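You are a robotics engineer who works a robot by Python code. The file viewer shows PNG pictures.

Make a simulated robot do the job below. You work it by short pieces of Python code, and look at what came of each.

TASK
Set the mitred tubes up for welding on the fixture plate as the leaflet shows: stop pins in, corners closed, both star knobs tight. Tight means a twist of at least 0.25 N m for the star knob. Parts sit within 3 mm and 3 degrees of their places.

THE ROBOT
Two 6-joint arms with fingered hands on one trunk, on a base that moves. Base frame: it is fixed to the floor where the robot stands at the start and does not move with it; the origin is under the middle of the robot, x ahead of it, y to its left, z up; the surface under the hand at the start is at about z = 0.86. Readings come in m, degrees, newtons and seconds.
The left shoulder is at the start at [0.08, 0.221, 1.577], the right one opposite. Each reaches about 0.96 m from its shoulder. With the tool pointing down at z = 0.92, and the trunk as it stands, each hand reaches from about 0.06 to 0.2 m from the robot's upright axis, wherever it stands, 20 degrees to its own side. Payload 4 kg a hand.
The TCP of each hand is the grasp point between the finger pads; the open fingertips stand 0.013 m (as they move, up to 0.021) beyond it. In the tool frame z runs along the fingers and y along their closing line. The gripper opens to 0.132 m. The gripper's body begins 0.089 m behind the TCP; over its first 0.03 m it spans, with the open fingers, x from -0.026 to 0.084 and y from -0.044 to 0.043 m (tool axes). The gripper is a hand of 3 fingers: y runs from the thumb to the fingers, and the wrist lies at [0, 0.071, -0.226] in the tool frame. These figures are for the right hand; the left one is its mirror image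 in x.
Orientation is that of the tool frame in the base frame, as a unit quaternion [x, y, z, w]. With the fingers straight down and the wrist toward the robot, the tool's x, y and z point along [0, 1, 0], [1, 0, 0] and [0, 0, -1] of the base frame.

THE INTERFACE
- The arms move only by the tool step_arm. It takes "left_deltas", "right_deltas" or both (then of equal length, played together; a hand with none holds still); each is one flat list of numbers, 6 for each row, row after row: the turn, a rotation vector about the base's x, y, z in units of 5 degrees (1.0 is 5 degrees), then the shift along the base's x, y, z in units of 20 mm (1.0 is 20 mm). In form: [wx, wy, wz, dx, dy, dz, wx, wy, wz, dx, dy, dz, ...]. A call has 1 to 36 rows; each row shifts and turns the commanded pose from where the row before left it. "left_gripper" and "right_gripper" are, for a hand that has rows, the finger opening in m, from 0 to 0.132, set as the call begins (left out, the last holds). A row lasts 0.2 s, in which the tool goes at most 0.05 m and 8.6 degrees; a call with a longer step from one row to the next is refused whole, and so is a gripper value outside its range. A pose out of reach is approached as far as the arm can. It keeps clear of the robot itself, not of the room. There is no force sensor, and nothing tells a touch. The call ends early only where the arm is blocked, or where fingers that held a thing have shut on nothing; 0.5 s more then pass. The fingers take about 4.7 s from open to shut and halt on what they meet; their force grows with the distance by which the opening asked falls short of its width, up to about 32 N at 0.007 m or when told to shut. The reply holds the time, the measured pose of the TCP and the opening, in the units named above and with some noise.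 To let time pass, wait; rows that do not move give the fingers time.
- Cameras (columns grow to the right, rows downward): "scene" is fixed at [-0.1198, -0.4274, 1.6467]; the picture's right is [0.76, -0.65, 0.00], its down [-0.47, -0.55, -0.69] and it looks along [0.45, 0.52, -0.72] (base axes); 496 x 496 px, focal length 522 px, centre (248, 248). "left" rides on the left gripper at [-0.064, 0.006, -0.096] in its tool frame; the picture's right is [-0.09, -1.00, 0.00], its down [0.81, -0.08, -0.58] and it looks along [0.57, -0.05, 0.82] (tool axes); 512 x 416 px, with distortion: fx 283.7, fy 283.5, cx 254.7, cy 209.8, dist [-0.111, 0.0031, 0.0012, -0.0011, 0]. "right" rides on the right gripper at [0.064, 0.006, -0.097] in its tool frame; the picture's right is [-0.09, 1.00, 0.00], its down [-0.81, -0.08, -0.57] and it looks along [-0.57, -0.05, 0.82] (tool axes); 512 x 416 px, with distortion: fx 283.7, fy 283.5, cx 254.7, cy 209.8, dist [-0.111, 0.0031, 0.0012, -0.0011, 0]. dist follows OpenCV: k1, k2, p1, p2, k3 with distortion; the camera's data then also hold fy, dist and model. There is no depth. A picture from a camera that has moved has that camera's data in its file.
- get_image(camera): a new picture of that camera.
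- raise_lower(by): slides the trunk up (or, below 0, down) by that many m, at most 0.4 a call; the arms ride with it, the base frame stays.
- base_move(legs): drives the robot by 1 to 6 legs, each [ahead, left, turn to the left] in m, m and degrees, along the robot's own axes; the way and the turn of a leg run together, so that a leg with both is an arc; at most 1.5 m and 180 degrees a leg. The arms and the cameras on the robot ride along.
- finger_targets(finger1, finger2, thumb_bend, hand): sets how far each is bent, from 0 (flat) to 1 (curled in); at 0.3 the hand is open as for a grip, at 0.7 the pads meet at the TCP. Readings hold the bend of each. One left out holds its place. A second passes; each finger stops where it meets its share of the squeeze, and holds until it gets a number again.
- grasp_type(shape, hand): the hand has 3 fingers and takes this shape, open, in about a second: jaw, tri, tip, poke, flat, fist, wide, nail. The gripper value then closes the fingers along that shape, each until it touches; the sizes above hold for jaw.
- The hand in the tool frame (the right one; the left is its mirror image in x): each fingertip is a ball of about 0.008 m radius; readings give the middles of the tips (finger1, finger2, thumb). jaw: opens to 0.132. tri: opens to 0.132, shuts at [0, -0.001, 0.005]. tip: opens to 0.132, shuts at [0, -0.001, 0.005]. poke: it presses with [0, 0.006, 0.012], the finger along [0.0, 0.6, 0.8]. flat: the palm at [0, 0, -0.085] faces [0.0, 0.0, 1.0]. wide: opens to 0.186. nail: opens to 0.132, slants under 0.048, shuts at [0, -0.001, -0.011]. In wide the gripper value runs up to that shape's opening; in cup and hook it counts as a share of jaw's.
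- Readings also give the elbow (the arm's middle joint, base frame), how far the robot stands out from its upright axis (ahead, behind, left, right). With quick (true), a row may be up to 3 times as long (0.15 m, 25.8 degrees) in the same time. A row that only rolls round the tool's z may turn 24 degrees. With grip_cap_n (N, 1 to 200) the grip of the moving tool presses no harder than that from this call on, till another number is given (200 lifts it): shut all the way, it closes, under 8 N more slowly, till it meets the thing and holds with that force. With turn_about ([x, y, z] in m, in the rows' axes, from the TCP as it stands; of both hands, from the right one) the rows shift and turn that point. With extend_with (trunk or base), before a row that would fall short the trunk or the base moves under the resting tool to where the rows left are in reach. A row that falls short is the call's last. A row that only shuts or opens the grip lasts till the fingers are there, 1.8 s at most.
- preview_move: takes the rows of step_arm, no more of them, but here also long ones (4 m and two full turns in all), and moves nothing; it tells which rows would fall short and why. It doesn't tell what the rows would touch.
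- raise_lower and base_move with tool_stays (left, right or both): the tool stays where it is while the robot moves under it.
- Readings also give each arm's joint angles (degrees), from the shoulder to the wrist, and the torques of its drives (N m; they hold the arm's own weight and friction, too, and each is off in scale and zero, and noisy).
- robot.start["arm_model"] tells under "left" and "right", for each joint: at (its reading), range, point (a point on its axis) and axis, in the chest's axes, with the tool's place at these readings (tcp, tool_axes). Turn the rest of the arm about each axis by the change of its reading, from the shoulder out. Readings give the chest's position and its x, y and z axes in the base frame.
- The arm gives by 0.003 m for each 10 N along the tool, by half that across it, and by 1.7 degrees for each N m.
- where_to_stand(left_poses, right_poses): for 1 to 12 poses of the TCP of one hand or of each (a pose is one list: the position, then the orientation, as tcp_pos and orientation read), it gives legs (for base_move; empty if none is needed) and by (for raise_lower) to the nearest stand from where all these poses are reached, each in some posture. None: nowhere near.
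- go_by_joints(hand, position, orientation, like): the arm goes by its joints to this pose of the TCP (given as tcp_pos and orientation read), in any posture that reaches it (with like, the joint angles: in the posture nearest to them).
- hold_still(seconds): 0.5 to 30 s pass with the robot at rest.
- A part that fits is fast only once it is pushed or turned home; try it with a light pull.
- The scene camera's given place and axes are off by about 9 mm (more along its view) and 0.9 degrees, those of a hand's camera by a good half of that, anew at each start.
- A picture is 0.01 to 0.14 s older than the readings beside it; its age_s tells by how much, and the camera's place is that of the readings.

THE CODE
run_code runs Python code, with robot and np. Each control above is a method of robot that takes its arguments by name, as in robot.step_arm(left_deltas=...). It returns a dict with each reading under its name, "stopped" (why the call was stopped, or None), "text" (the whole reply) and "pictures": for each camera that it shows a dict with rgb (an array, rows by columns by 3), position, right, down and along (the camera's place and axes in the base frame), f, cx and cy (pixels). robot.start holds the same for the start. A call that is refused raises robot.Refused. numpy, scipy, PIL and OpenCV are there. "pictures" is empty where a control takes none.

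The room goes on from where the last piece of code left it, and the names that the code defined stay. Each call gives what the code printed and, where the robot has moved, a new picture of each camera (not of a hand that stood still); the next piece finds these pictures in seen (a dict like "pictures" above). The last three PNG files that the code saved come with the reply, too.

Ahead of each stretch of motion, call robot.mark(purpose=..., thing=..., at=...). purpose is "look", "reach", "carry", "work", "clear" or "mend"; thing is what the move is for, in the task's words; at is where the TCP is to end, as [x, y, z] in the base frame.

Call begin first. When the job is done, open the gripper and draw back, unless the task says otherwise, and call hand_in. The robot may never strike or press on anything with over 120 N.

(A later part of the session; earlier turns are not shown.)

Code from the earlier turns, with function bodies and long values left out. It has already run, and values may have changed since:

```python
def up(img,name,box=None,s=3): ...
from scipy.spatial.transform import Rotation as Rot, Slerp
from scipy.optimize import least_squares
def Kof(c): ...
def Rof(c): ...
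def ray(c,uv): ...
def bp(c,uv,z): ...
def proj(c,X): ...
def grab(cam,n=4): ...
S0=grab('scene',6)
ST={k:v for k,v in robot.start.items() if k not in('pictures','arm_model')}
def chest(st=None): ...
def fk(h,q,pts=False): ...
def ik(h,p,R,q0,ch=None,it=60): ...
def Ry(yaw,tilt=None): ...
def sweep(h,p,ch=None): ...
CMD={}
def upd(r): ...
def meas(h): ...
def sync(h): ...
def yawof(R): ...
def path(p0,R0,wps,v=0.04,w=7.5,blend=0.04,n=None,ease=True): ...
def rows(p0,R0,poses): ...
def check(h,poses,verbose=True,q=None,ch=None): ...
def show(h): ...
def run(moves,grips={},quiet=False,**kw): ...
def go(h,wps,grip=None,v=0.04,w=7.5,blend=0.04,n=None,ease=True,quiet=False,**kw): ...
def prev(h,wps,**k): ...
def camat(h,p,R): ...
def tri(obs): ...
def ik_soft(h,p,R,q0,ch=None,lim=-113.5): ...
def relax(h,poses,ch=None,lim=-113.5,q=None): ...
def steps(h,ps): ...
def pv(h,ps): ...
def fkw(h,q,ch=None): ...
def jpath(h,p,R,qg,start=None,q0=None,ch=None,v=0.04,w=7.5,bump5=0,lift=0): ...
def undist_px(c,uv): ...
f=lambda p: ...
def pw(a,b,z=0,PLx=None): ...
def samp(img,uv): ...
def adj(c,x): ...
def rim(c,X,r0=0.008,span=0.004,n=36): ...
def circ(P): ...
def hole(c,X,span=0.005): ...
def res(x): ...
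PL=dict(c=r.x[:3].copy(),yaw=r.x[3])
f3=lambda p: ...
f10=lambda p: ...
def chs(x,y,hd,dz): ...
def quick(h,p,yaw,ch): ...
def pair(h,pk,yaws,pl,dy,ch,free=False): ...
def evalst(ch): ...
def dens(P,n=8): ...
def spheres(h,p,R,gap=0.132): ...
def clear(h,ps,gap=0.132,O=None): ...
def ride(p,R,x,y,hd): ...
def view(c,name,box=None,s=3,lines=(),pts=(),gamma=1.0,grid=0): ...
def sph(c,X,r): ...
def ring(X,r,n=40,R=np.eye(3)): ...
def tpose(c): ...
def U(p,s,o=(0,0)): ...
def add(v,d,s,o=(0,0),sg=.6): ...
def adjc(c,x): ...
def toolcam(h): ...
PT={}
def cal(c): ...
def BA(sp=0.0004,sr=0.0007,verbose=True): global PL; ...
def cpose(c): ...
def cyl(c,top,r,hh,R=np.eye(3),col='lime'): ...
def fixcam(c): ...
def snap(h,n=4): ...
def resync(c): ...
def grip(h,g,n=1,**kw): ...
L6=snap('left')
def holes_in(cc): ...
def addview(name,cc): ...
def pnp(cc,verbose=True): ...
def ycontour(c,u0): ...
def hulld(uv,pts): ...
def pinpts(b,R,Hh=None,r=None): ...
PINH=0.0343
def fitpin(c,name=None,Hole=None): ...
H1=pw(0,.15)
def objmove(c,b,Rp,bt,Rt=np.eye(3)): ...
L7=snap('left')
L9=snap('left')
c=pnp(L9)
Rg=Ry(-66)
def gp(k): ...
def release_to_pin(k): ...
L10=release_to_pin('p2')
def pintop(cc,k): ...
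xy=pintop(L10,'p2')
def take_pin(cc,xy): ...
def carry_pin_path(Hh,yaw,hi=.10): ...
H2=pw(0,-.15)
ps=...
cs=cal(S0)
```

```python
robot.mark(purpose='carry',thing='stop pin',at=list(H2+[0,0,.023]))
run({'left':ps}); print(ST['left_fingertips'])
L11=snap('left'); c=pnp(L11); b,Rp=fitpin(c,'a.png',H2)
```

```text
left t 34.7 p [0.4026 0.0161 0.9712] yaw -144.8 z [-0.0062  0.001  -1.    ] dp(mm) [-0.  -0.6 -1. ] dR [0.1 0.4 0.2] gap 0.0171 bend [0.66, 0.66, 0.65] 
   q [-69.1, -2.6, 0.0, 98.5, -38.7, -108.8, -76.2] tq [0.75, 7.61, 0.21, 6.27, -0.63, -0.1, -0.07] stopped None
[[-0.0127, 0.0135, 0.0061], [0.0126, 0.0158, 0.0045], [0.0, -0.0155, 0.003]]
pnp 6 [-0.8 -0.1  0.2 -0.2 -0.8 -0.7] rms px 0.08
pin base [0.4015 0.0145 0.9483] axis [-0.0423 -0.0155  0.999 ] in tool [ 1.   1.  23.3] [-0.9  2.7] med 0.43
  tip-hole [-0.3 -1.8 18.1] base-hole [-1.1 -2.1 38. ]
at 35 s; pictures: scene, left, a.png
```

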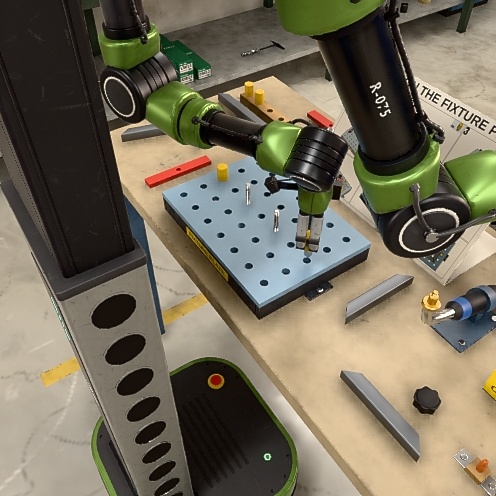

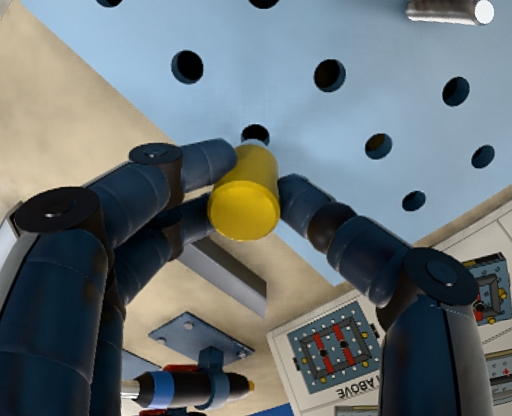

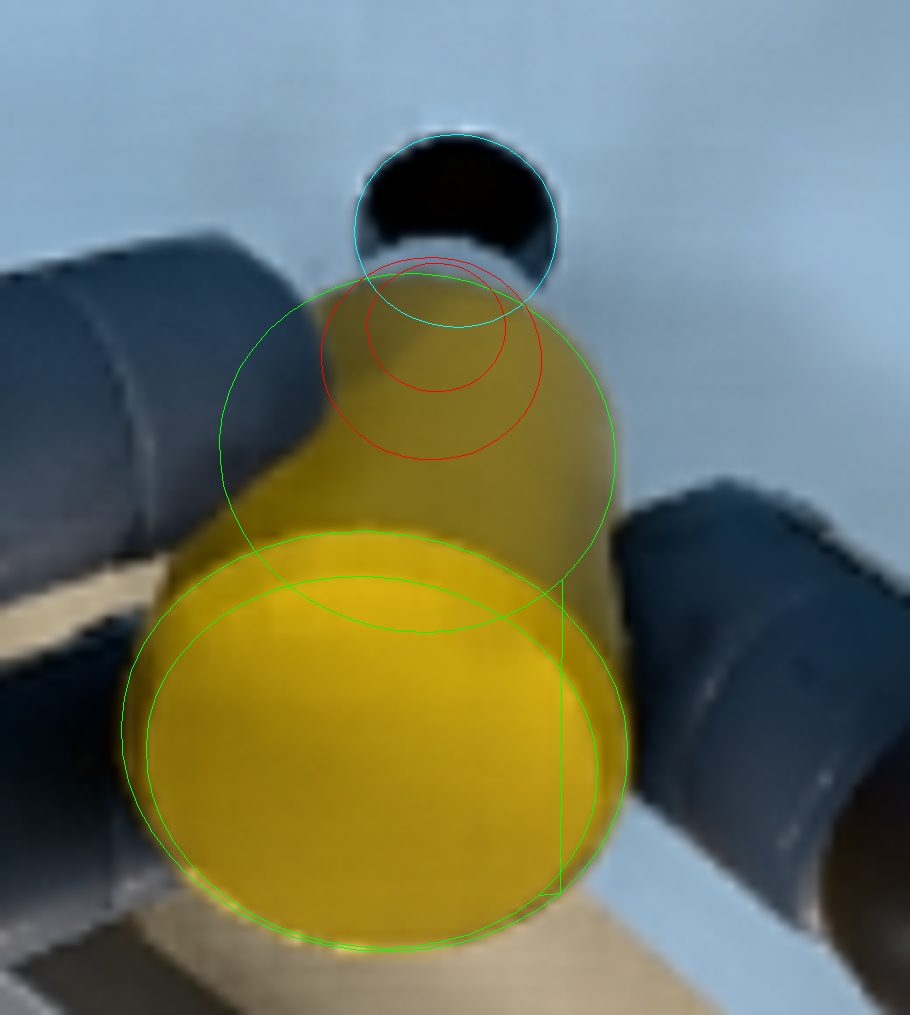

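```python
def insert_pin(c,b,Rp,Hh):
    resync(c)
    go('left',[objmove(c,b,Rp,Hh+[0,0,.028]),objmove(c,b,Rp,Hh+[0,0,.017])],v=0.006,w=2,blend=.002)
    cc=snap('left'); c=pnp(cc); b,Rp=fitpin(c,'a.png',Hh)
    assert b[2]-Hh[2]<.0195 and np.linalg.norm((b-Hh)[:2])<.0018
    p=CMD['left'][0]+np.r_[(Hh-b)[:2]*.7,Hh[2]-b[2]-.0035]
    go('left',[(p,None)],v=0.006)
    cc2=snap('left'); c=pnp(cc2); b,Rp=fitpin(c,'a.png',Hh); return cc,cc2
L12,L13=insert_pin(c,b,Rp,H2)
```

```text
left t 36.0 p [0.4055 0.0174 0.9541] yaw -144.7 z [-0.0414 -0.0191 -0.999 ] dp(mm) [ 1.5 -1.   3.6] dR [-0.2 -0.4  0.2] gap 0.0172 bend [0.66, 0.66, 0.64] 
   q [-67.0, -3.1, 0.0, 96.5, -36.2, -105.2, -75.8] tq [-0.05, 5.76, -0.05, 4.37, -0.32, 0.31, -0.01] stopped None
pnp 5 [-0.1  0.7 -0.1  0.5 -1.2 -1.5] rms px 0.08
pin base [0.4047 0.0164 0.9309] axis [-0.0137 -0.0037  0.9999] in tool [ 1.   0.9 23.1] [-0.7  3.2] med 0.48
  tip-hole [ 2.3 -0.2  0.7] base-hole [ 2.1 -0.3 20.7]
Traceback (most recent call last):
  File "code35", line 10, in <module>
    L12,L13=insert_pin(c,b,Rp,H2)
            ~~~~~~~~~~^^^^^^^^^^^
  File "code35", line 6, in insert_pin
    assert b[2]-Hh[2]<.0195 and np.linalg.norm((b-Hh)[:2])<.0018
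           ^^^^^^^^^^^^^^^^^^^^^^^^^^^^^^^^^^^^^^^^^^^^^^^^^^^^^
AssertionError
at 36 s; pictures: scene, left, a.png
```

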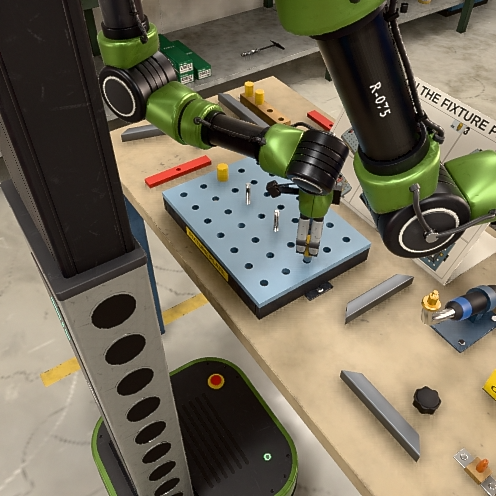

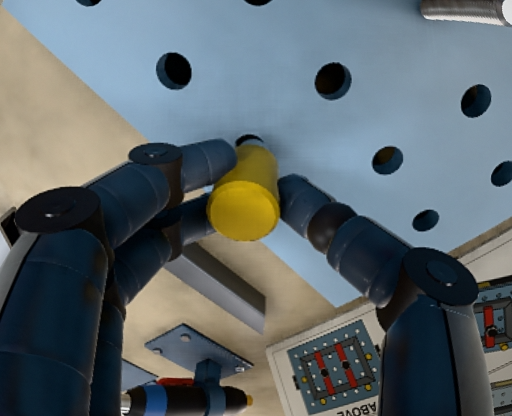

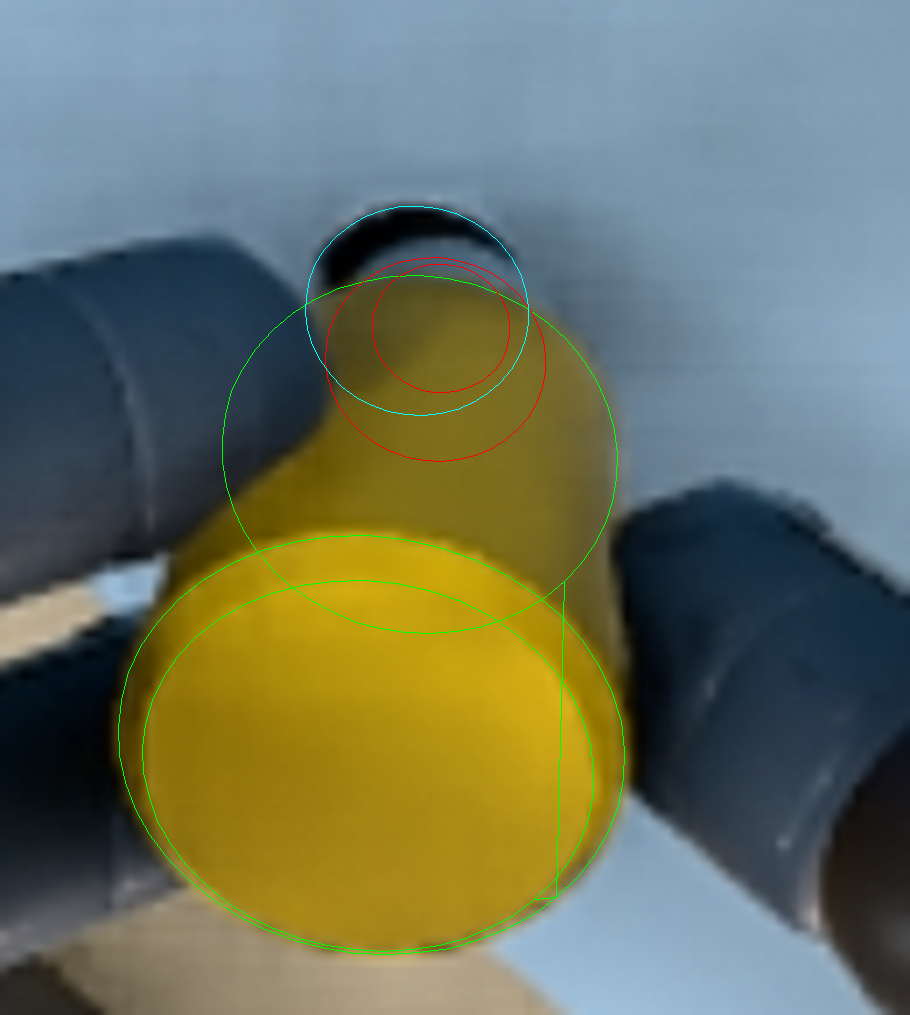

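```python
robot.mark(purpose='mend',thing='stop pin',at=list(H2+[0,0,.043]))
p0=CMD['left'][0]
run({'left':[(p0+[0,0,.003],CMD['left'][1]),(p0+[-.0011,.0002,.0037],CMD['left'][1]),(p0+[-.0022,.0003,.0037],CMD['left'][1])]})
L12=snap('left'); c=pnp(L12); b,Rp=fitpin(c,'a.png',H2)
```

```text
left t 36.9 p [0.4041 0.0188 0.9555] yaw -144.7 z [-0.0414 -0.0191 -0.999 ] dp(mm) [2.3 0.1 1.3] dR [-0.2 -0.4  0.2] gap 0.0172 bend [0.66, 0.66, 0.64] 
   q [-67.3, -3.2, 0.0, 96.6, -36.2, -105.5, -75.6] tq [-0.09, 8.36, -0.23, 5.89, -0.59, -0.22, -0.12] stopped None
pnp 5 [-0.2 -0.3 -1.2 -0.2 -0.5 -1.4] rms px 0.08
pin base [0.4023 0.0161 0.931 ] axis [0.0064 0.009  0.9999] in tool [ 0.9  1.4 23.4] [-0.6  1.9] med 0.47
  tip-hole [-0.4 -0.7  0.7] base-hole [-0.3 -0.6 20.7]
at 37 s; pictures: scene, a.png
```

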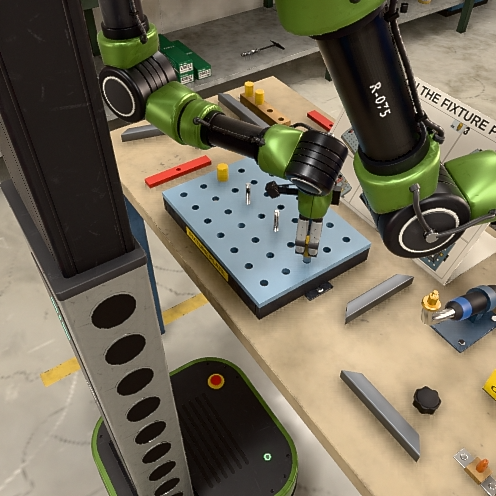

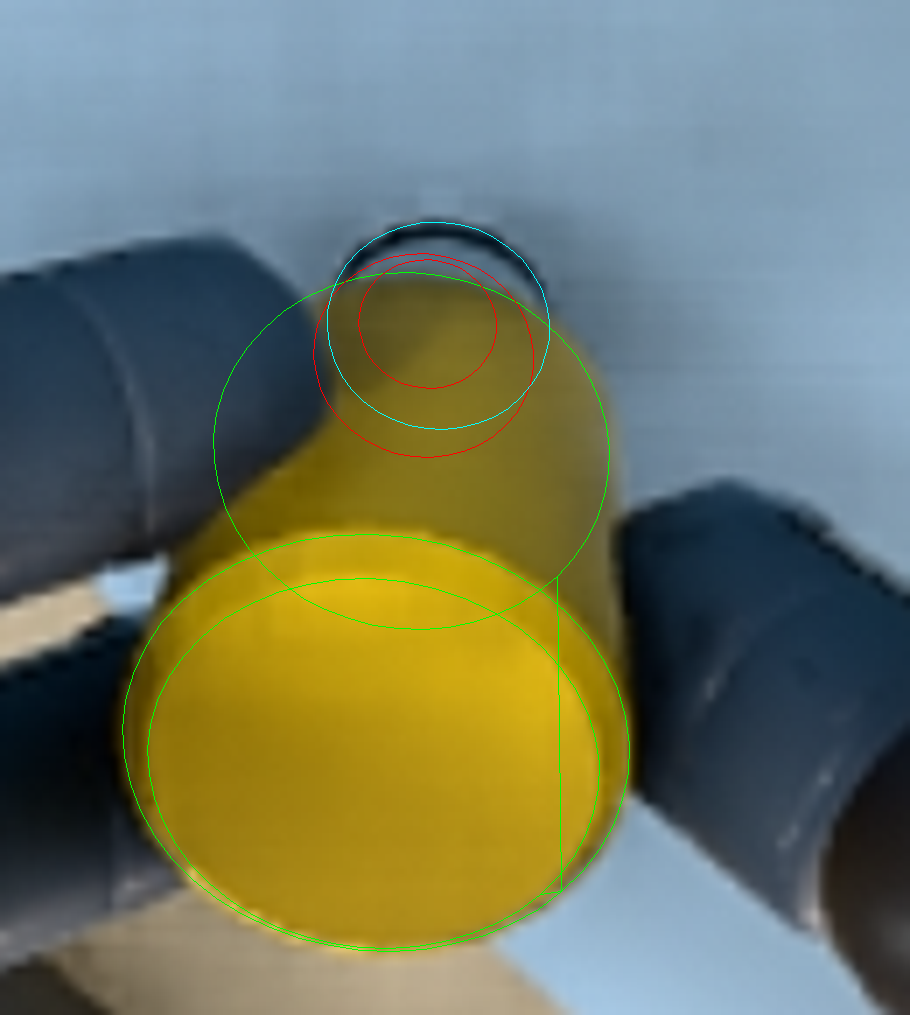

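```python
def ycontour(c,u0):
    im=c['rgb'].astype(float); y=(im[...,0]+im[...,1])/2-im[...,2]; s=y/((im[...,0]+im[...,1])/2+25)
    th=np.linspace(0,2*np.pi,120,endpoint=False); rr=np.arange(8,75,.25); out=[]
    for t in th:
        uv=u0+np.outer(rr,[np.cos(t),np.sin(t)]); v=samp(y,uv); sv=samp(s,uv)
        k=np.where((sv<0.33)|(v<50))[0]
        if not len(k): continue
        k=k[0]; k2=np.where(v[k:k+24]<8)[0]
        if len(k2): k=k+k2[0]
        if k<14 or k>len(rr)-14: continue
        col=samp(im,uv[k-10:k+11]); a,b=col[:3].mean(0),col[-3:].mean(0); w=(col-b)@(a-b)/((a-b)@(a-b))
        i=np.where(w<.5)[0][0]
        if i==0: continue
        f=(w[i-1]-.5)/(w[i-1]-w[i]); out.append(uv[k-11+i]*(1-f)+uv[k-10+i]*f)
    return np.array(out)
b,Rp=fitpin(c,None,H2)
def push_pin(b,Hh):
    robot.mark(purpose='work',thing='stop pin',at=list(Hh+[0,0,.023]))
    go('left',[(CMD['left'][0]+[0,0,Hh[2]+.0155-b[2]],None)],v=0.004)
    cc=snap('left'); c=pnp(cc); b,Rp=fitpin(c,'a.png',Hh)
    assert b[2]-Hh[2]<.018
    p=CMD['left'][0]+np.r_[(Hh-b)[:2]*.5,Hh[2]-b[2]-.003]
    go('left',[(p,None)],v=0.006)
    cc2=snap('left'); c=pnp(cc2); b,Rp=fitpin(c,'a.png',Hh); return cc2
L13=push_pin(b,H2)
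```

```text
pin base [0.4024 0.0166 0.9318] axis [-0.0101  0.0106  0.9999] in tool [ 0.6  1.  22.5] [-1.2  2.7] med 0.34
  tip-hole [ 0.  -0.3  1.5] base-hole [-0.2 -0.1 21.5]
left t 38.1 p [0.4041 0.0184 0.948 ] yaw -144.8 z [-0.0369 -0.0191 -0.9991] dp(mm) [ 2.3 -0.3 -0.1] dR [-0.2 -0.6  0.1] gap 0.0177 bend [0.66, 0.66, 0.64] 
   q [-67.5, -3.2, 0.0, 95.7, -36.0, -104.8, -74.8] tq [-0.42, 6.84, -0.01, 6.85, -0.38, -0.36, -0.16] stopped None
pnp 5 [-1.5  0.2  0.1  0.2  0.3  0.1] rms px 0.04
pin base [0.4066 0.0115 0.9267] axis [-0.2012  0.2198  0.9546] in tool [ 8.1 -0.2 21.4] [-17.3   4.4] med 0.70
  tip-hole [ 8.  -9.5 -2.7] base-hole [ 4.  -5.1 16.4]
left t 39.4 p [0.4034 0.018  0.9316] yaw -144.7 z [-0.0424 -0.0254 -0.9988] dp(mm) [ 3.6 -3.3  2.9] dR [-0.6 -0.3  0.2] gap 0.018 bend [0.67, 0.66, 0.64] 
   q [-67.4, -3.4, 0.0, 93.2, -35.4, -102.3, -73.1] tq [0.06, 1.97, -0.17, 1.4, 1.13, -0.92, -0.68] stopped None
pnp 3 [-0.7  0.9  0.4  0.6 -0.3 -0.4] rms px 0.07
pin base [0.4068 0.0115 0.9114] axis [-0.1909  0.2521  0.9487] in tool [ 8.5 -0.  20.8] [-18.3   3.3] med 1.14
  tip-hole [  8.  -10.2 -17.8] base-hole [ 4.2 -5.1  1.2]
at 39 s; pictures: scene, left, a.png
```

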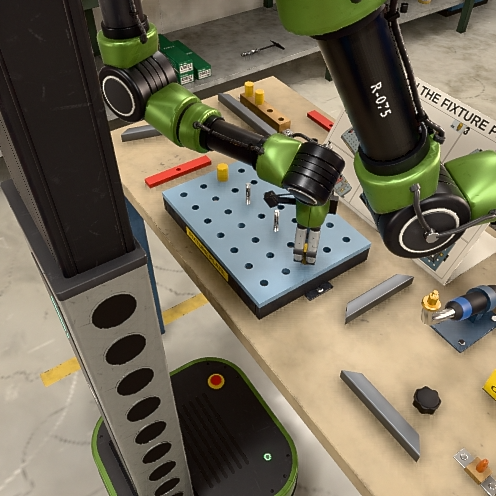

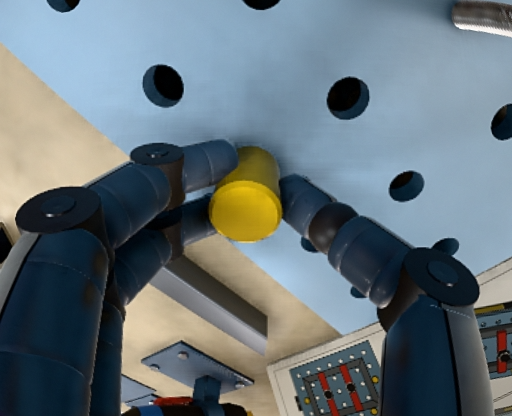

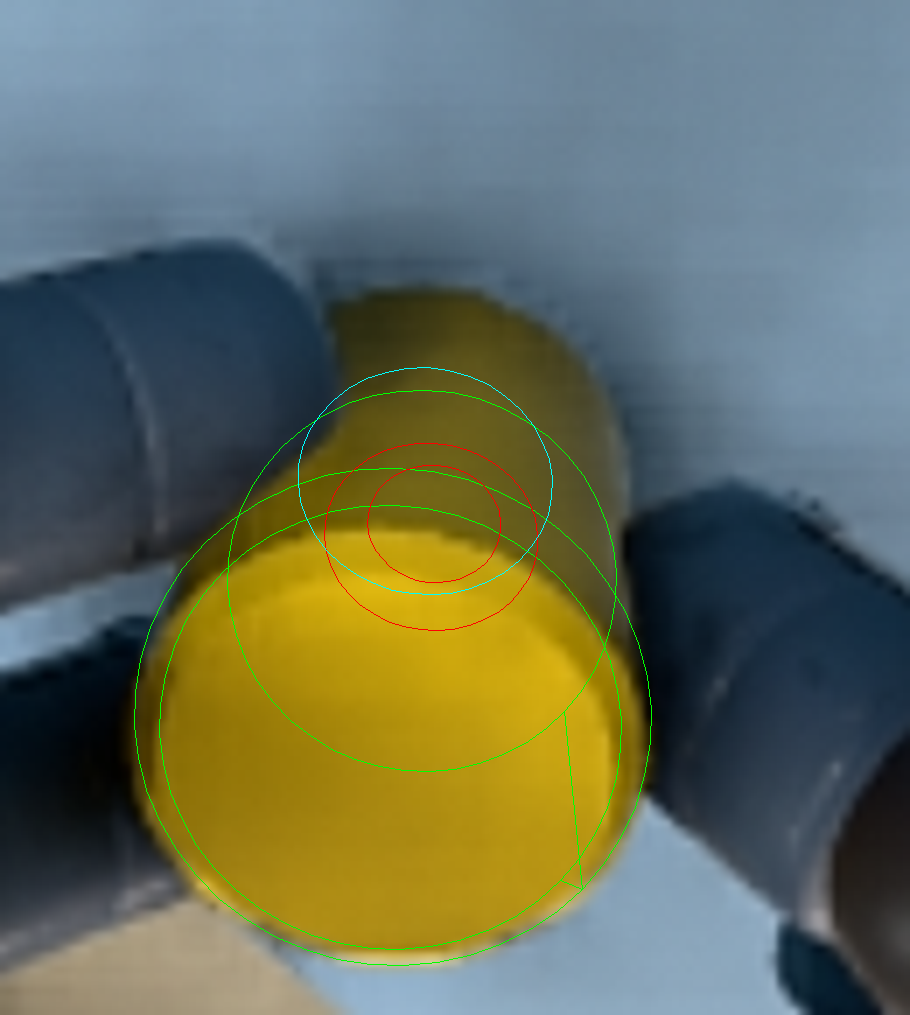

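```python
def ycontour(c,u0):
    im=c['rgb'].astype(float); y=(im[...,0]+im[...,1])/2-im[...,2]; s=(im[...,2]+3)/((im[...,0]+im[...,1])/2+3)
    th=np.linspace(0,2*np.pi,120,endpoint=False); rr=np.arange(8,75,.25); out=[]
    for t in th:
        uv=u0+np.outer(rr,[np.cos(t),np.sin(t)]); sv=samp(s,uv)
        k=np.where(sv>0.62)[0]
        if not len(k): continue
        k=k[0]; k2=np.where(sv[k:k+24]>1)[0]
        if len(k2): k=k+k2[0]
        if k<14 or k>len(rr)-14: continue
        col=samp(im,uv[k-10:k+11]); a,b=col[:3].mean(0),col[-3:].mean(0); w=(col-b)@(a-b)/((a-b)@(a-b))
        i=np.where(w<.5)[0][0]
        if i==0: continue
        f=(w[i-1]-.5)/(w[i-1]-w[i]); out.append(uv[k-11+i]*(1-f)+uv[k-10+i]*f)
    return np.array(out)
for cc in (L6,L7,L9,L11,L12): fitpin(pnp(cc,False))
c=pnp(L13); b,Rp=fitpin(c,'a.png',H2)
```

```text
pin base [0.4387 0.3149 0.95  ] axis [-0.0436 -0.0484  0.9979] in tool [-3.1  1.1 22.2] [-1.4  3.5] med 0.21
pin base [0.4393 0.3151 0.9367] axis [-0.0027 -0.0005  1.    ] in tool [-3.2  1.  22.3] [-0.8  3.4] med 0.22
pin base [0.439  0.3143 0.9111] axis [-0.0101  0.0121  0.9999] in tool [-3.5  0.9 21.4] [-1.5  2.9] med 0.19
pin base [0.4012 0.0151 0.9496] axis [-0.0577 -0.0046  0.9983] in tool [ 0.4  0.9 21.9] [-1.9  3.1] med 0.35
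pin base [0.4024 0.0168 0.9322] axis [-0.0166  0.0163  0.9997] in tool [ 0.5  1.  22.2] [-1.7  2.8] med 0.42
pnp 3 [-0.7  0.9  0.4  0.6 -0.3 -0.4] rms px 0.07
pin base [0.4022 0.0172 0.9105] axis [-0.0259  0.0353  0.999 ] in tool [ 1.2  0.4 21.8] [-2.7  2.9] med 0.35
  tip-hole [  0.1  -0.2 -19.7] base-hole [-0.4  0.5  0.2]
at 39 s; pictures: a.png
```

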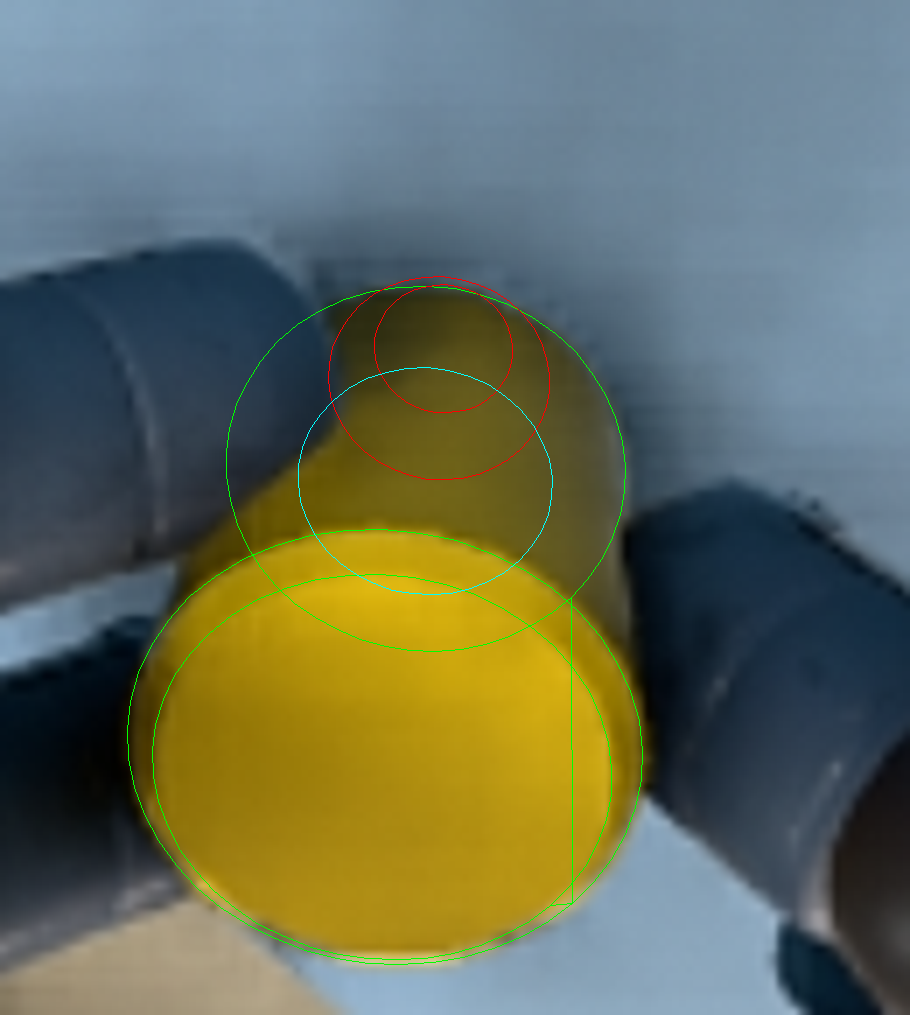

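```python
p,R=CMD['left']; CMD['left']=(p+[.0018,0,0],Rot.from_rotvec(np.radians([-.2,-.45,.15])).as_matrix()@R)
def release_to_pin(k,relief=(0,0,.002)):
    p0=CMD['left'][0]+relief
    robot.mark(purpose='clear',thing='stop pin',at=list(p0+[0,0,.06]))
    run({'left':[(p0,CMD['left'][1])]*3},{'left':0.042},quiet=True); print(ST['left_finger_gap']); assert ST['left_finger_gap']>.033
    g=gp(k)
    ps=path(*CMD['left'],[(np.r_[p0[:2],0.998],None),(g+[-.01,-.005,.07],Ry(-68)),(g+[0,0,.026],Rg)],v=0.04,blend=.025)
    Q,E=check('left',ps); assert E.max()<1e-3
    robot.mark(purpose='reach',thing='stop pin',at=list(g))
    run({'left':ps})
    cc=snap('left'); c=cal(cc); view(c,'a.png',(170,100,350,250),6,cyl(c,PT[k]-[0,0,.001],.0125,.033)); return cc
L14=release_to_pin('p1',(.002,-.0026,.002)); xy=pintop(L14,'p1')
```

```text
0.0413
left n 20 maxerr 0.0 min [ -67.  -12.    0.   54.  -40. -111.  -93.] max [ 23.  26.   0. 112. -36. -88. -75.] end [ 23.  26.   0.  54. -39. -88. -77.]
left t 45.8 p [0.7447 0.5286 0.9369] yaw -66.2 z [ 0.0028 -0.0035 -1.    ] dp(mm) [ 0.5 -1.3  0.4] dR [-0.2 -0.2 -0.2] gap 0.0418 bend [0.57, 0.57, 0.57] 
   q [22.9, 24.7, 0.0, 56.9, -39.1, -89.0, -77.7] tq [0.13, 16.18, -0.2, 5.47, -0.61, -0.16, -0.11] stopped None
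p1 [0.7442 0.5283] [0.7442 0.5288 0.9185] 0.335645714147347
at 46 s; pictures: scene, left, a.png
```

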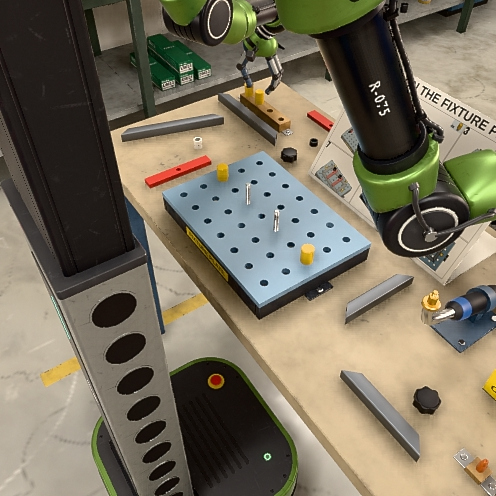

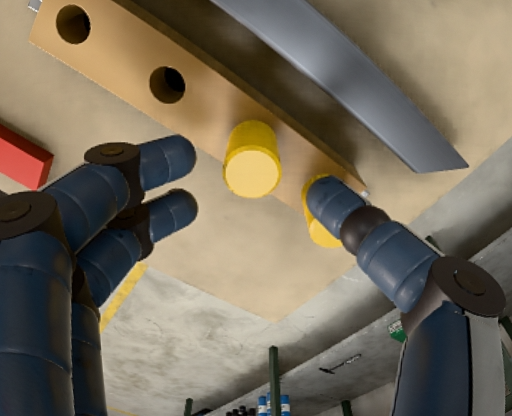

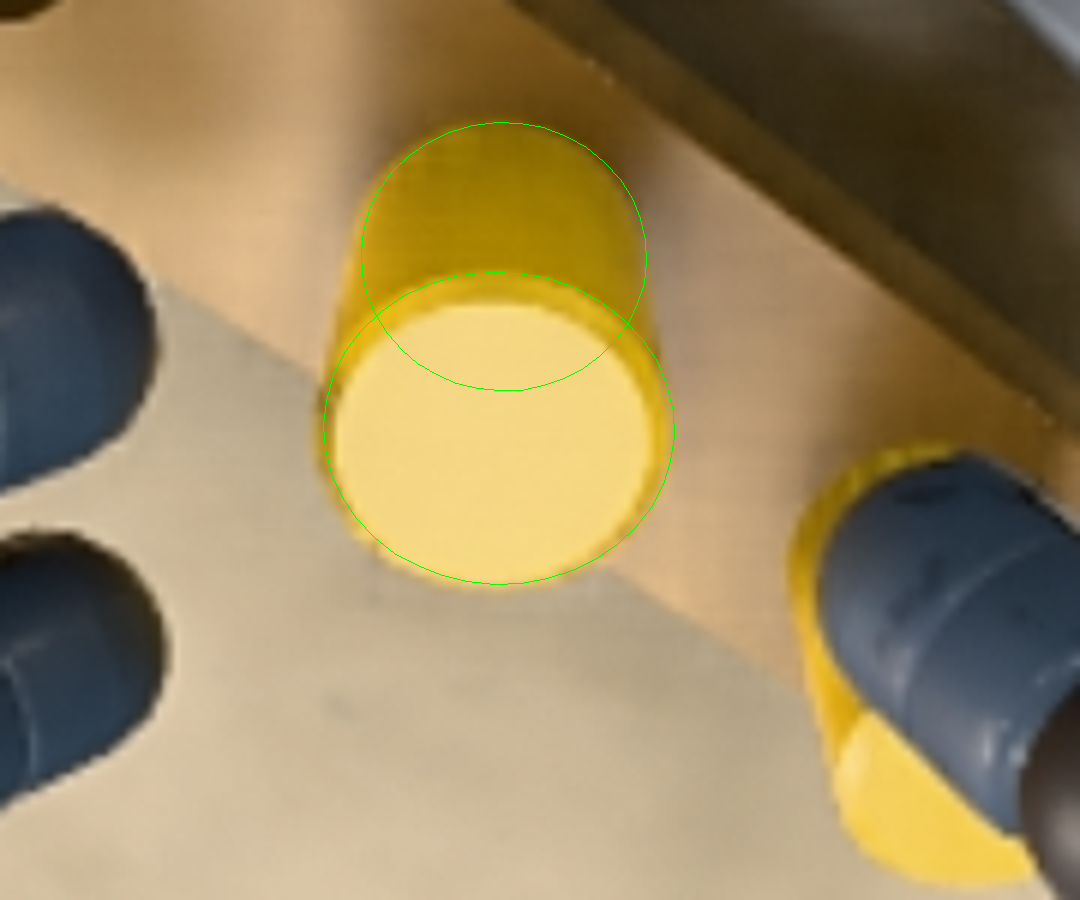

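```python
def halfsync(c,f=.6):
    h=c['h']; p,R=CMD[h]; pm,Rm=c['tool']
    CMD[h]=(p+f*(pm-p),Rot.from_rotvec(.3*Rot.from_matrix(Rm@R.T).as_rotvec()).as_matrix()@R)
def take_pin(cc,xy):
    halfsync(cc); g=np.r_[xy,0.9105]-Rg[:,1]*0.0012
    go('left',[(g,Rg)],v=0.012); grip('left',0.0,quiet=True); print(ST['left_finger_gap']); assert .014<ST['left_finger_gap']<.024
def carry_pin_path(Hh,yaw,hi=.085):
    p0=CMD['left'][0]; Rt=Ry(yaw)@Rot.from_euler('x',-3,degrees=True).as_matrix(); pt=Hh+[0,0,.028]-Rt@[0,.001,.0225]
    ps=path(*CMD['left'],[(p0+[0,0,.03],None)],v=0.012,ease=False)
    ps+=path(*ps[-1],[(p0+[0,0,.08],Ry(-68)),(np.r_[pt[:2],Hh[2]+hi],Rt),(pt+[0,0,.004],Rt)],v=0.04,blend=.04)+[(pt,Rt)]
    return ps
take_pin(L14,xy)
H3=pw(.1,-.1); ps=carry_pin_path(H3,-125); Q,E=check('left',ps); assert E.max()<1e-3
robot.mark(purpose='carry',thing='stop pin',at=list(H3+[0,0,.023]))
run({'left':ps})
L15=snap('left'); c=pnp(L15); b,Rp=fitpin(c,'a.png',H3)
```

```text
left t 46.9 p [0.743  0.5297 0.9114] yaw -66.2 z [ 0.0008 -0.0039 -1.    ] dp(mm) [-0.7  0.3  0.9] dR [-0.2 -0.  -0.2] gap 0.0418 bend [0.57, 0.57, 0.57] 
   q [23.1, 26.3, 0.0, 49.8, -39.3, -84.7, -74.4] tq [0.55, 15.84, -0.06, 5.19, -0.64, -0.05, -0.11] stopped None
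   tips [[-0.012, 0.0157, 0.0054], [0.0119, 0.0154, 0.0051], [-0.0003, -0.0159, 0.0027]]
0.0177
left n 21 maxerr 0.0001 min [ -49.   -4.    0.   50.  -40. -110.  -90.] max [ 23.  27.   0. 104. -36. -86. -75.] end [ -49.    1.    0.   93.  -36. -106.  -75.]
left t 53.9 p [0.5086 0.0572 0.9609] yaw -125.2 z [-0.0399 -0.0398 -0.9984] dp(mm) [-0.7  1.5  0.2] dR [ 0.2  0.6 -0.2] gap 0.0177 bend [0.66, 0.66, 0.64] 
   q [-48.6, 0.6, 0.0, 93.8, -35.5, -106.7, -75.2] tq [0.86, 8.55, 0.19, 6.61, -0.69, -0.05, -0.21] stopped None
pnp 4 [-0.1  0.1  0.   0.5 -0.   1.7] rms px 0.05
pin base [0.5061 0.0566 0.9379] axis [ 0.0242 -0.0138  0.9996] in tool [-1.4  0.9 23.1] [1. 3.] med 0.31
  tip-hole [-2.4  2.9  7.6] base-hole [-1.9  2.6 27.6]
at 54 s; pictures: scene, left, a.png
```

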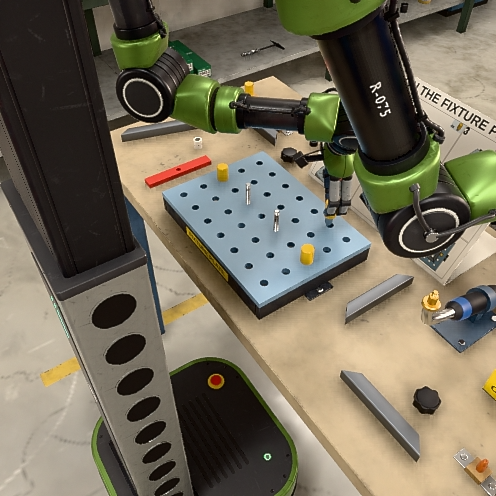

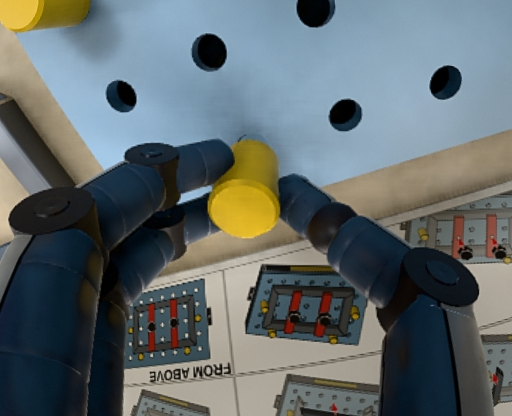

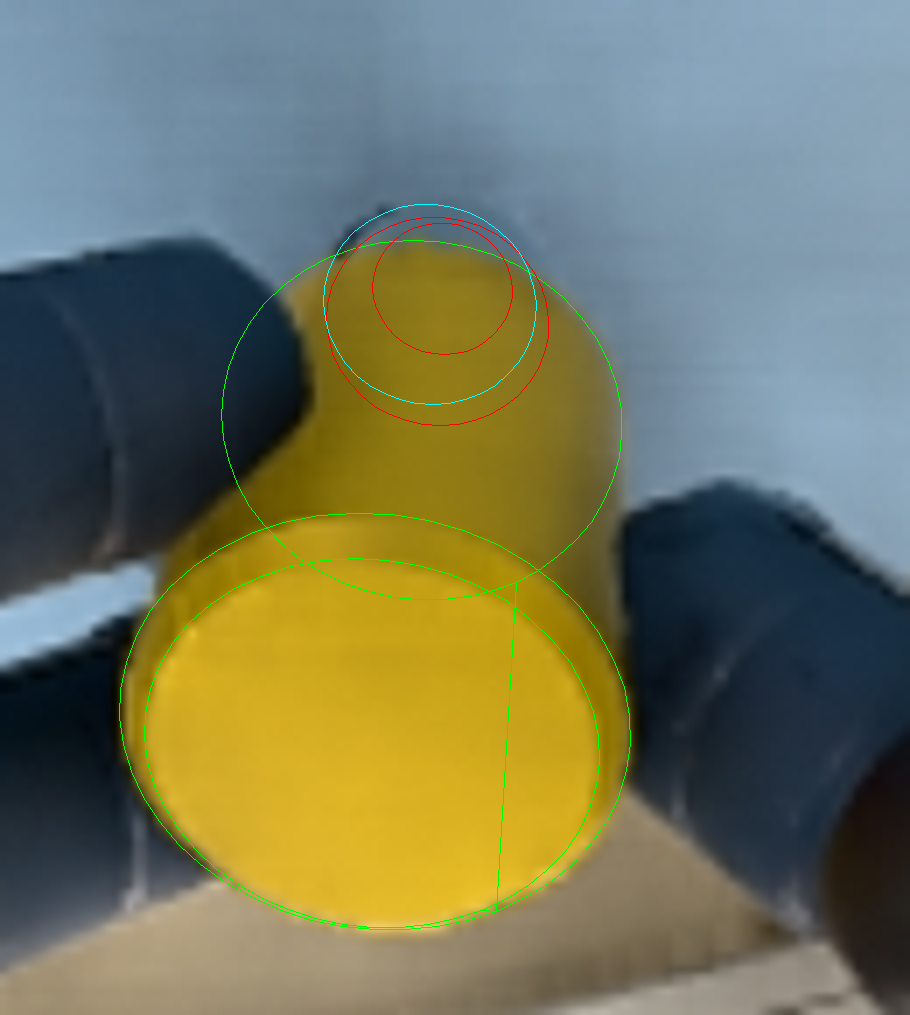

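```python
def nudge(h,dp,dr=(0,0,0),about=None,v=0.004,**k):
    p,R=CMD[h]; D=Rot.from_rotvec(np.radians(dr)).as_matrix(); a=p if about is None else np.array(about)
    return go(h,[(a+D@(p-a)+dp,D@R)],v=v,w=2,**k)
nudge('left',[.0012,-.0026,-.0045],(-.4,-.7,0),b-[0,0,.02],v=.003)
L16=snap('left'); c=pnp(L16); b,Rp=fitpin(c,'a.png',H3)
```

```text
left t 54.6 p [0.5106 0.0544 0.957 ] yaw -125.1 z [-0.0239 -0.0491 -0.9985] dp(mm) [0.7 1.  0.8] dR [ 0.   0.3 -0. ] gap 0.0177 bend [0.66, 0.66, 0.64] 
   q [-48.9, 0.4, 0.0, 93.4, -35.5, -105.6, -74.0] tq [0.29, 9.21, -0.15, 5.93, -0.59, -0.11, -0.1] stopped None
pnp 4 [-1.3  0.5 -0.2  0.7  0.6 -0.3] rms px 0.04
pin base [0.507  0.0538 0.9339] axis [ 0.0073 -0.0015  1.    ] in tool [-1.3  0.9 23.1] [0.9 2.9] med 0.30
  tip-hole [-1.1 -0.1  3.6] base-hole [-1.  -0.1 23.6]
at 55 s; pictures: scene, left, a.png
```

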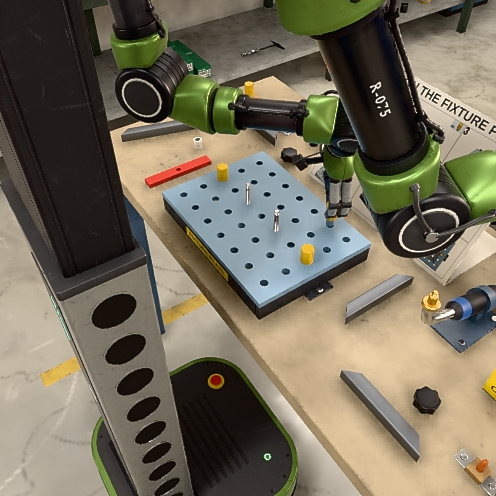

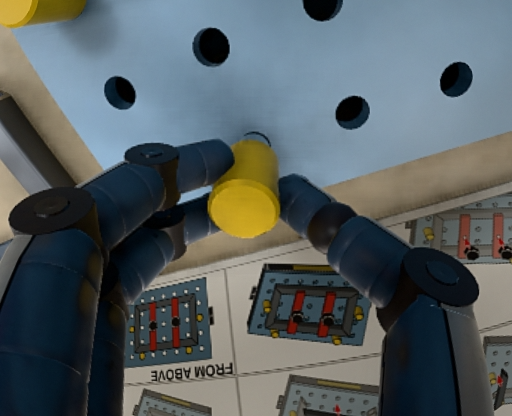

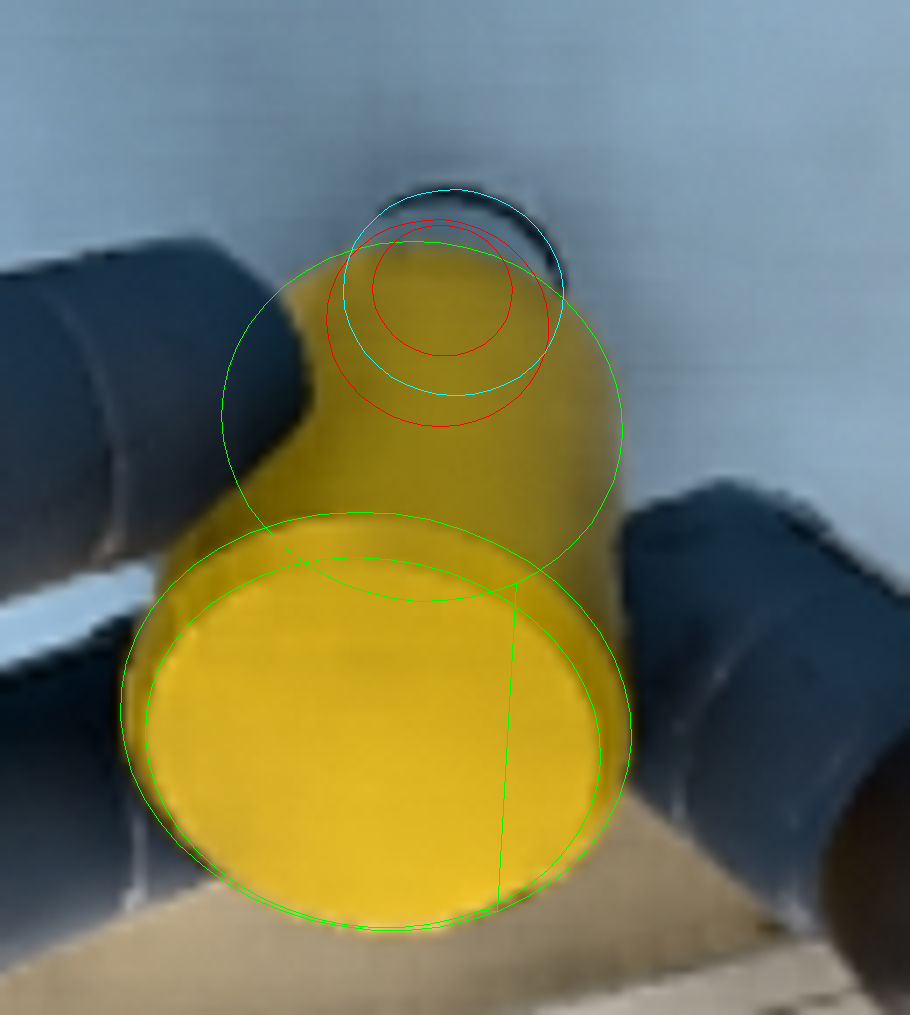

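```python
def push_pin(b,Hh,dxy):
    robot.mark(purpose='work',thing='stop pin',at=list(Hh+[0,0,.023])); p0,R=CMD['left']; dz=Hh[2]+.0155-b[2]
    run({'left':[(p0+np.r_[dxy,-.0008],R),(p0+np.r_[dxy,dz*.5],R),(p0+np.r_[dxy,dz],R)]})
    cc=snap('left'); c=pnp(cc); b,Rp=fitpin(c,'a.png',Hh)
    assert b[2]-Hh[2]<.018 and np.linalg.norm((b-Hh)[:2])<.0015
    p=CMD['left'][0]+np.r_[(Hh-b)[:2]*.5,Hh[2]-b[2]-.003]
    go('left',[(p,None)],v=0.006)
    cc2=snap('left'); c=pnp(cc2); b,Rp=fitpin(c,'a.png',Hh); return cc2
L17=push_pin(b,H3,[.0009,0])
```

```text
left t 55.6 p [0.5119 0.0548 0.9492] yaw -125.1 z [-0.0245 -0.051  -0.9984] dp(mm) [1.1 1.4 1.1] dR [-0.1  0.4 -0. ] gap 0.0177 bend [0.66, 0.66, 0.64] 
   q [-48.7, 0.5, 0.0, 91.9, -35.3, -104.4, -73.3] tq [0.49, 8.43, -0.03, 6.61, -0.65, -0.13, -0.16] stopped None
pnp 4 [-1.5  0.4 -0.2  0.6  0.6 -0.2] rms px 0.05
pin base [0.5081 0.054  0.926 ] axis [ 0.0138 -0.0027  0.9999] in tool [-1.3  1.  23.2] [1.2 2.8] med 0.34
  tip-hole [-0.2  0.1 -4.3] base-hole [ 0.1  0.1 15.7]
left t 56.9 p [0.5109 0.0553 0.9338] yaw -125.2 z [-0.0245 -0.0509 -0.9984] dp(mm) [0.1 1.9 4.4] dR [-0.1  0.4 -0.2] gap 0.0181 bend [0.66, 0.66, 0.64] 
   q [-48.7, 0.8, 0.0, 88.9, -34.9, -102.0, -71.7] tq [1.29, 7.79, -0.15, 3.75, -0.4, 0.29, -0.03] stopped None
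pnp 3 [-1.  -0.5 -0.7 -0.   0.6  0.9] rms px 0.07
pin base [0.508  0.0536 0.9103] axis [-0.0002  0.0033  1.    ] in tool [-1.1  0.8 22.9] [0.4 3. ] med 0.27
  tip-hole [ -0.   -0.4 -20. ] base-hole [-0.  -0.3  0. ]
at 57 s; pictures: scene, left, a.png
```

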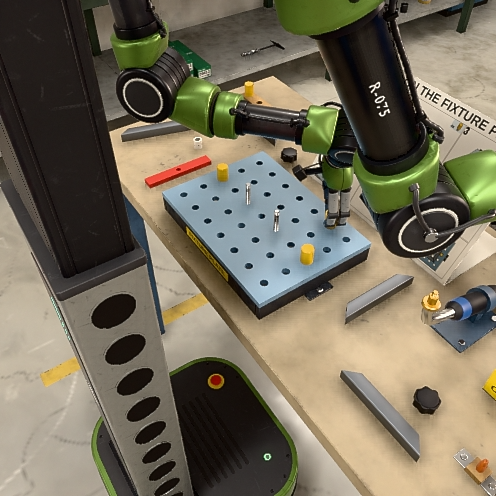

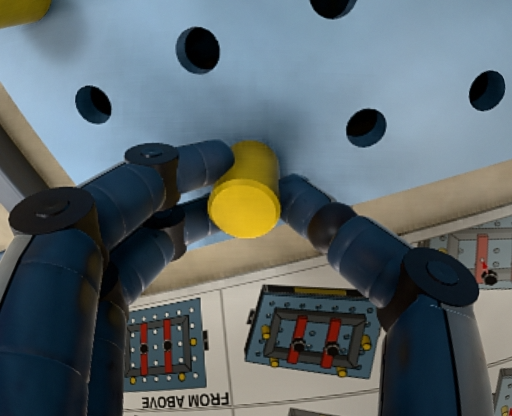

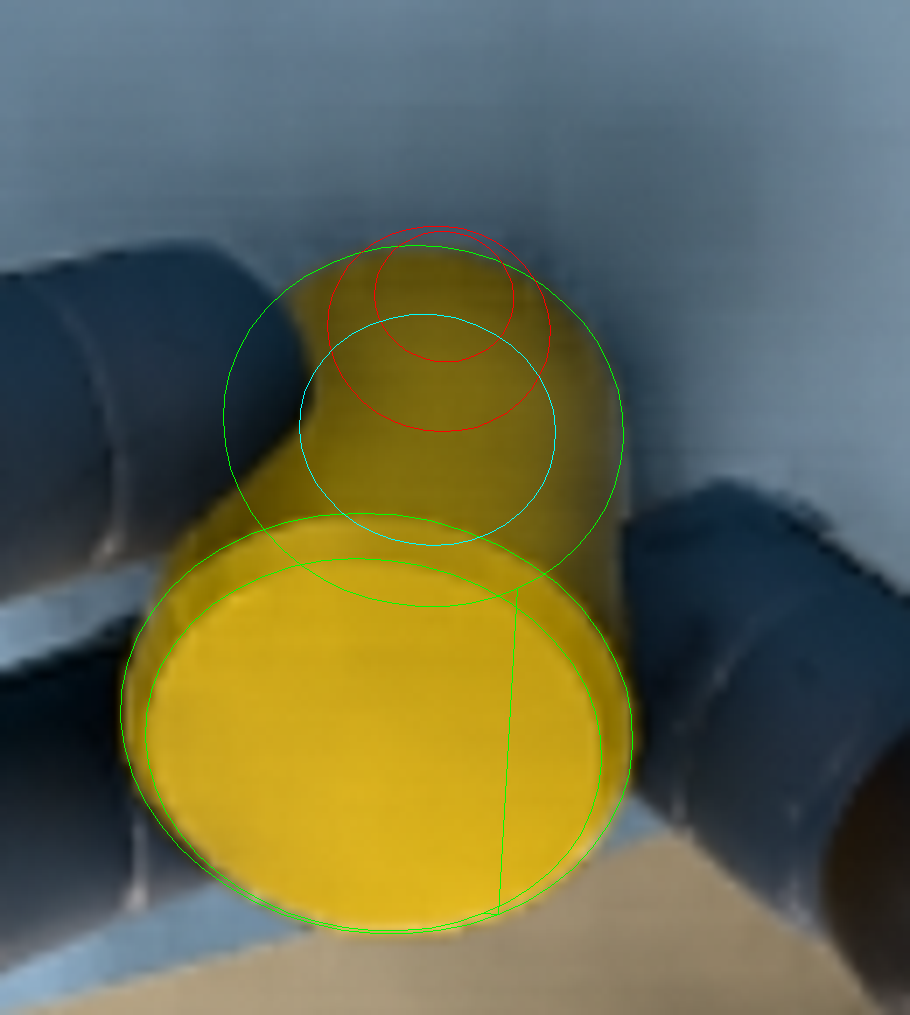

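```python
PT['p0']=np.array([0.7498,0.5778,0.9192])
L18=release_to_pin('p0',(0,0,.003)); xy=pintop(L18,'p0')
```

```text
0.043
left n 19 maxerr 0.0 min [ -48.   -5.    0.   46.  -40. -110.  -93.] max [ 28.  31.   0. 105. -35. -83. -74.] end [ 28.  31.   0.  46. -40. -83. -78.]
left t 63.0 p [0.7493 0.5824 0.9383] yaw -66.0 z [-0.0015 -0.0024 -1.    ] dp(mm) [-0.5  3.5  1.8] dR [-0.1  0.1  0. ] gap 0.0426 bend [0.57, 0.57, 0.57] 
   q [28.0, 29.5, 0.0, 49.2, -40.1, -83.9, -79.7] tq [0.0, 16.65, -0.05, 5.62, -0.62, -0.15, -0.15] stopped None
p0 [0.7506 0.5783] [0.7498 0.5778 0.9192] 0.5254693543452049
at 63 s; pictures: scene, left, a.png
```

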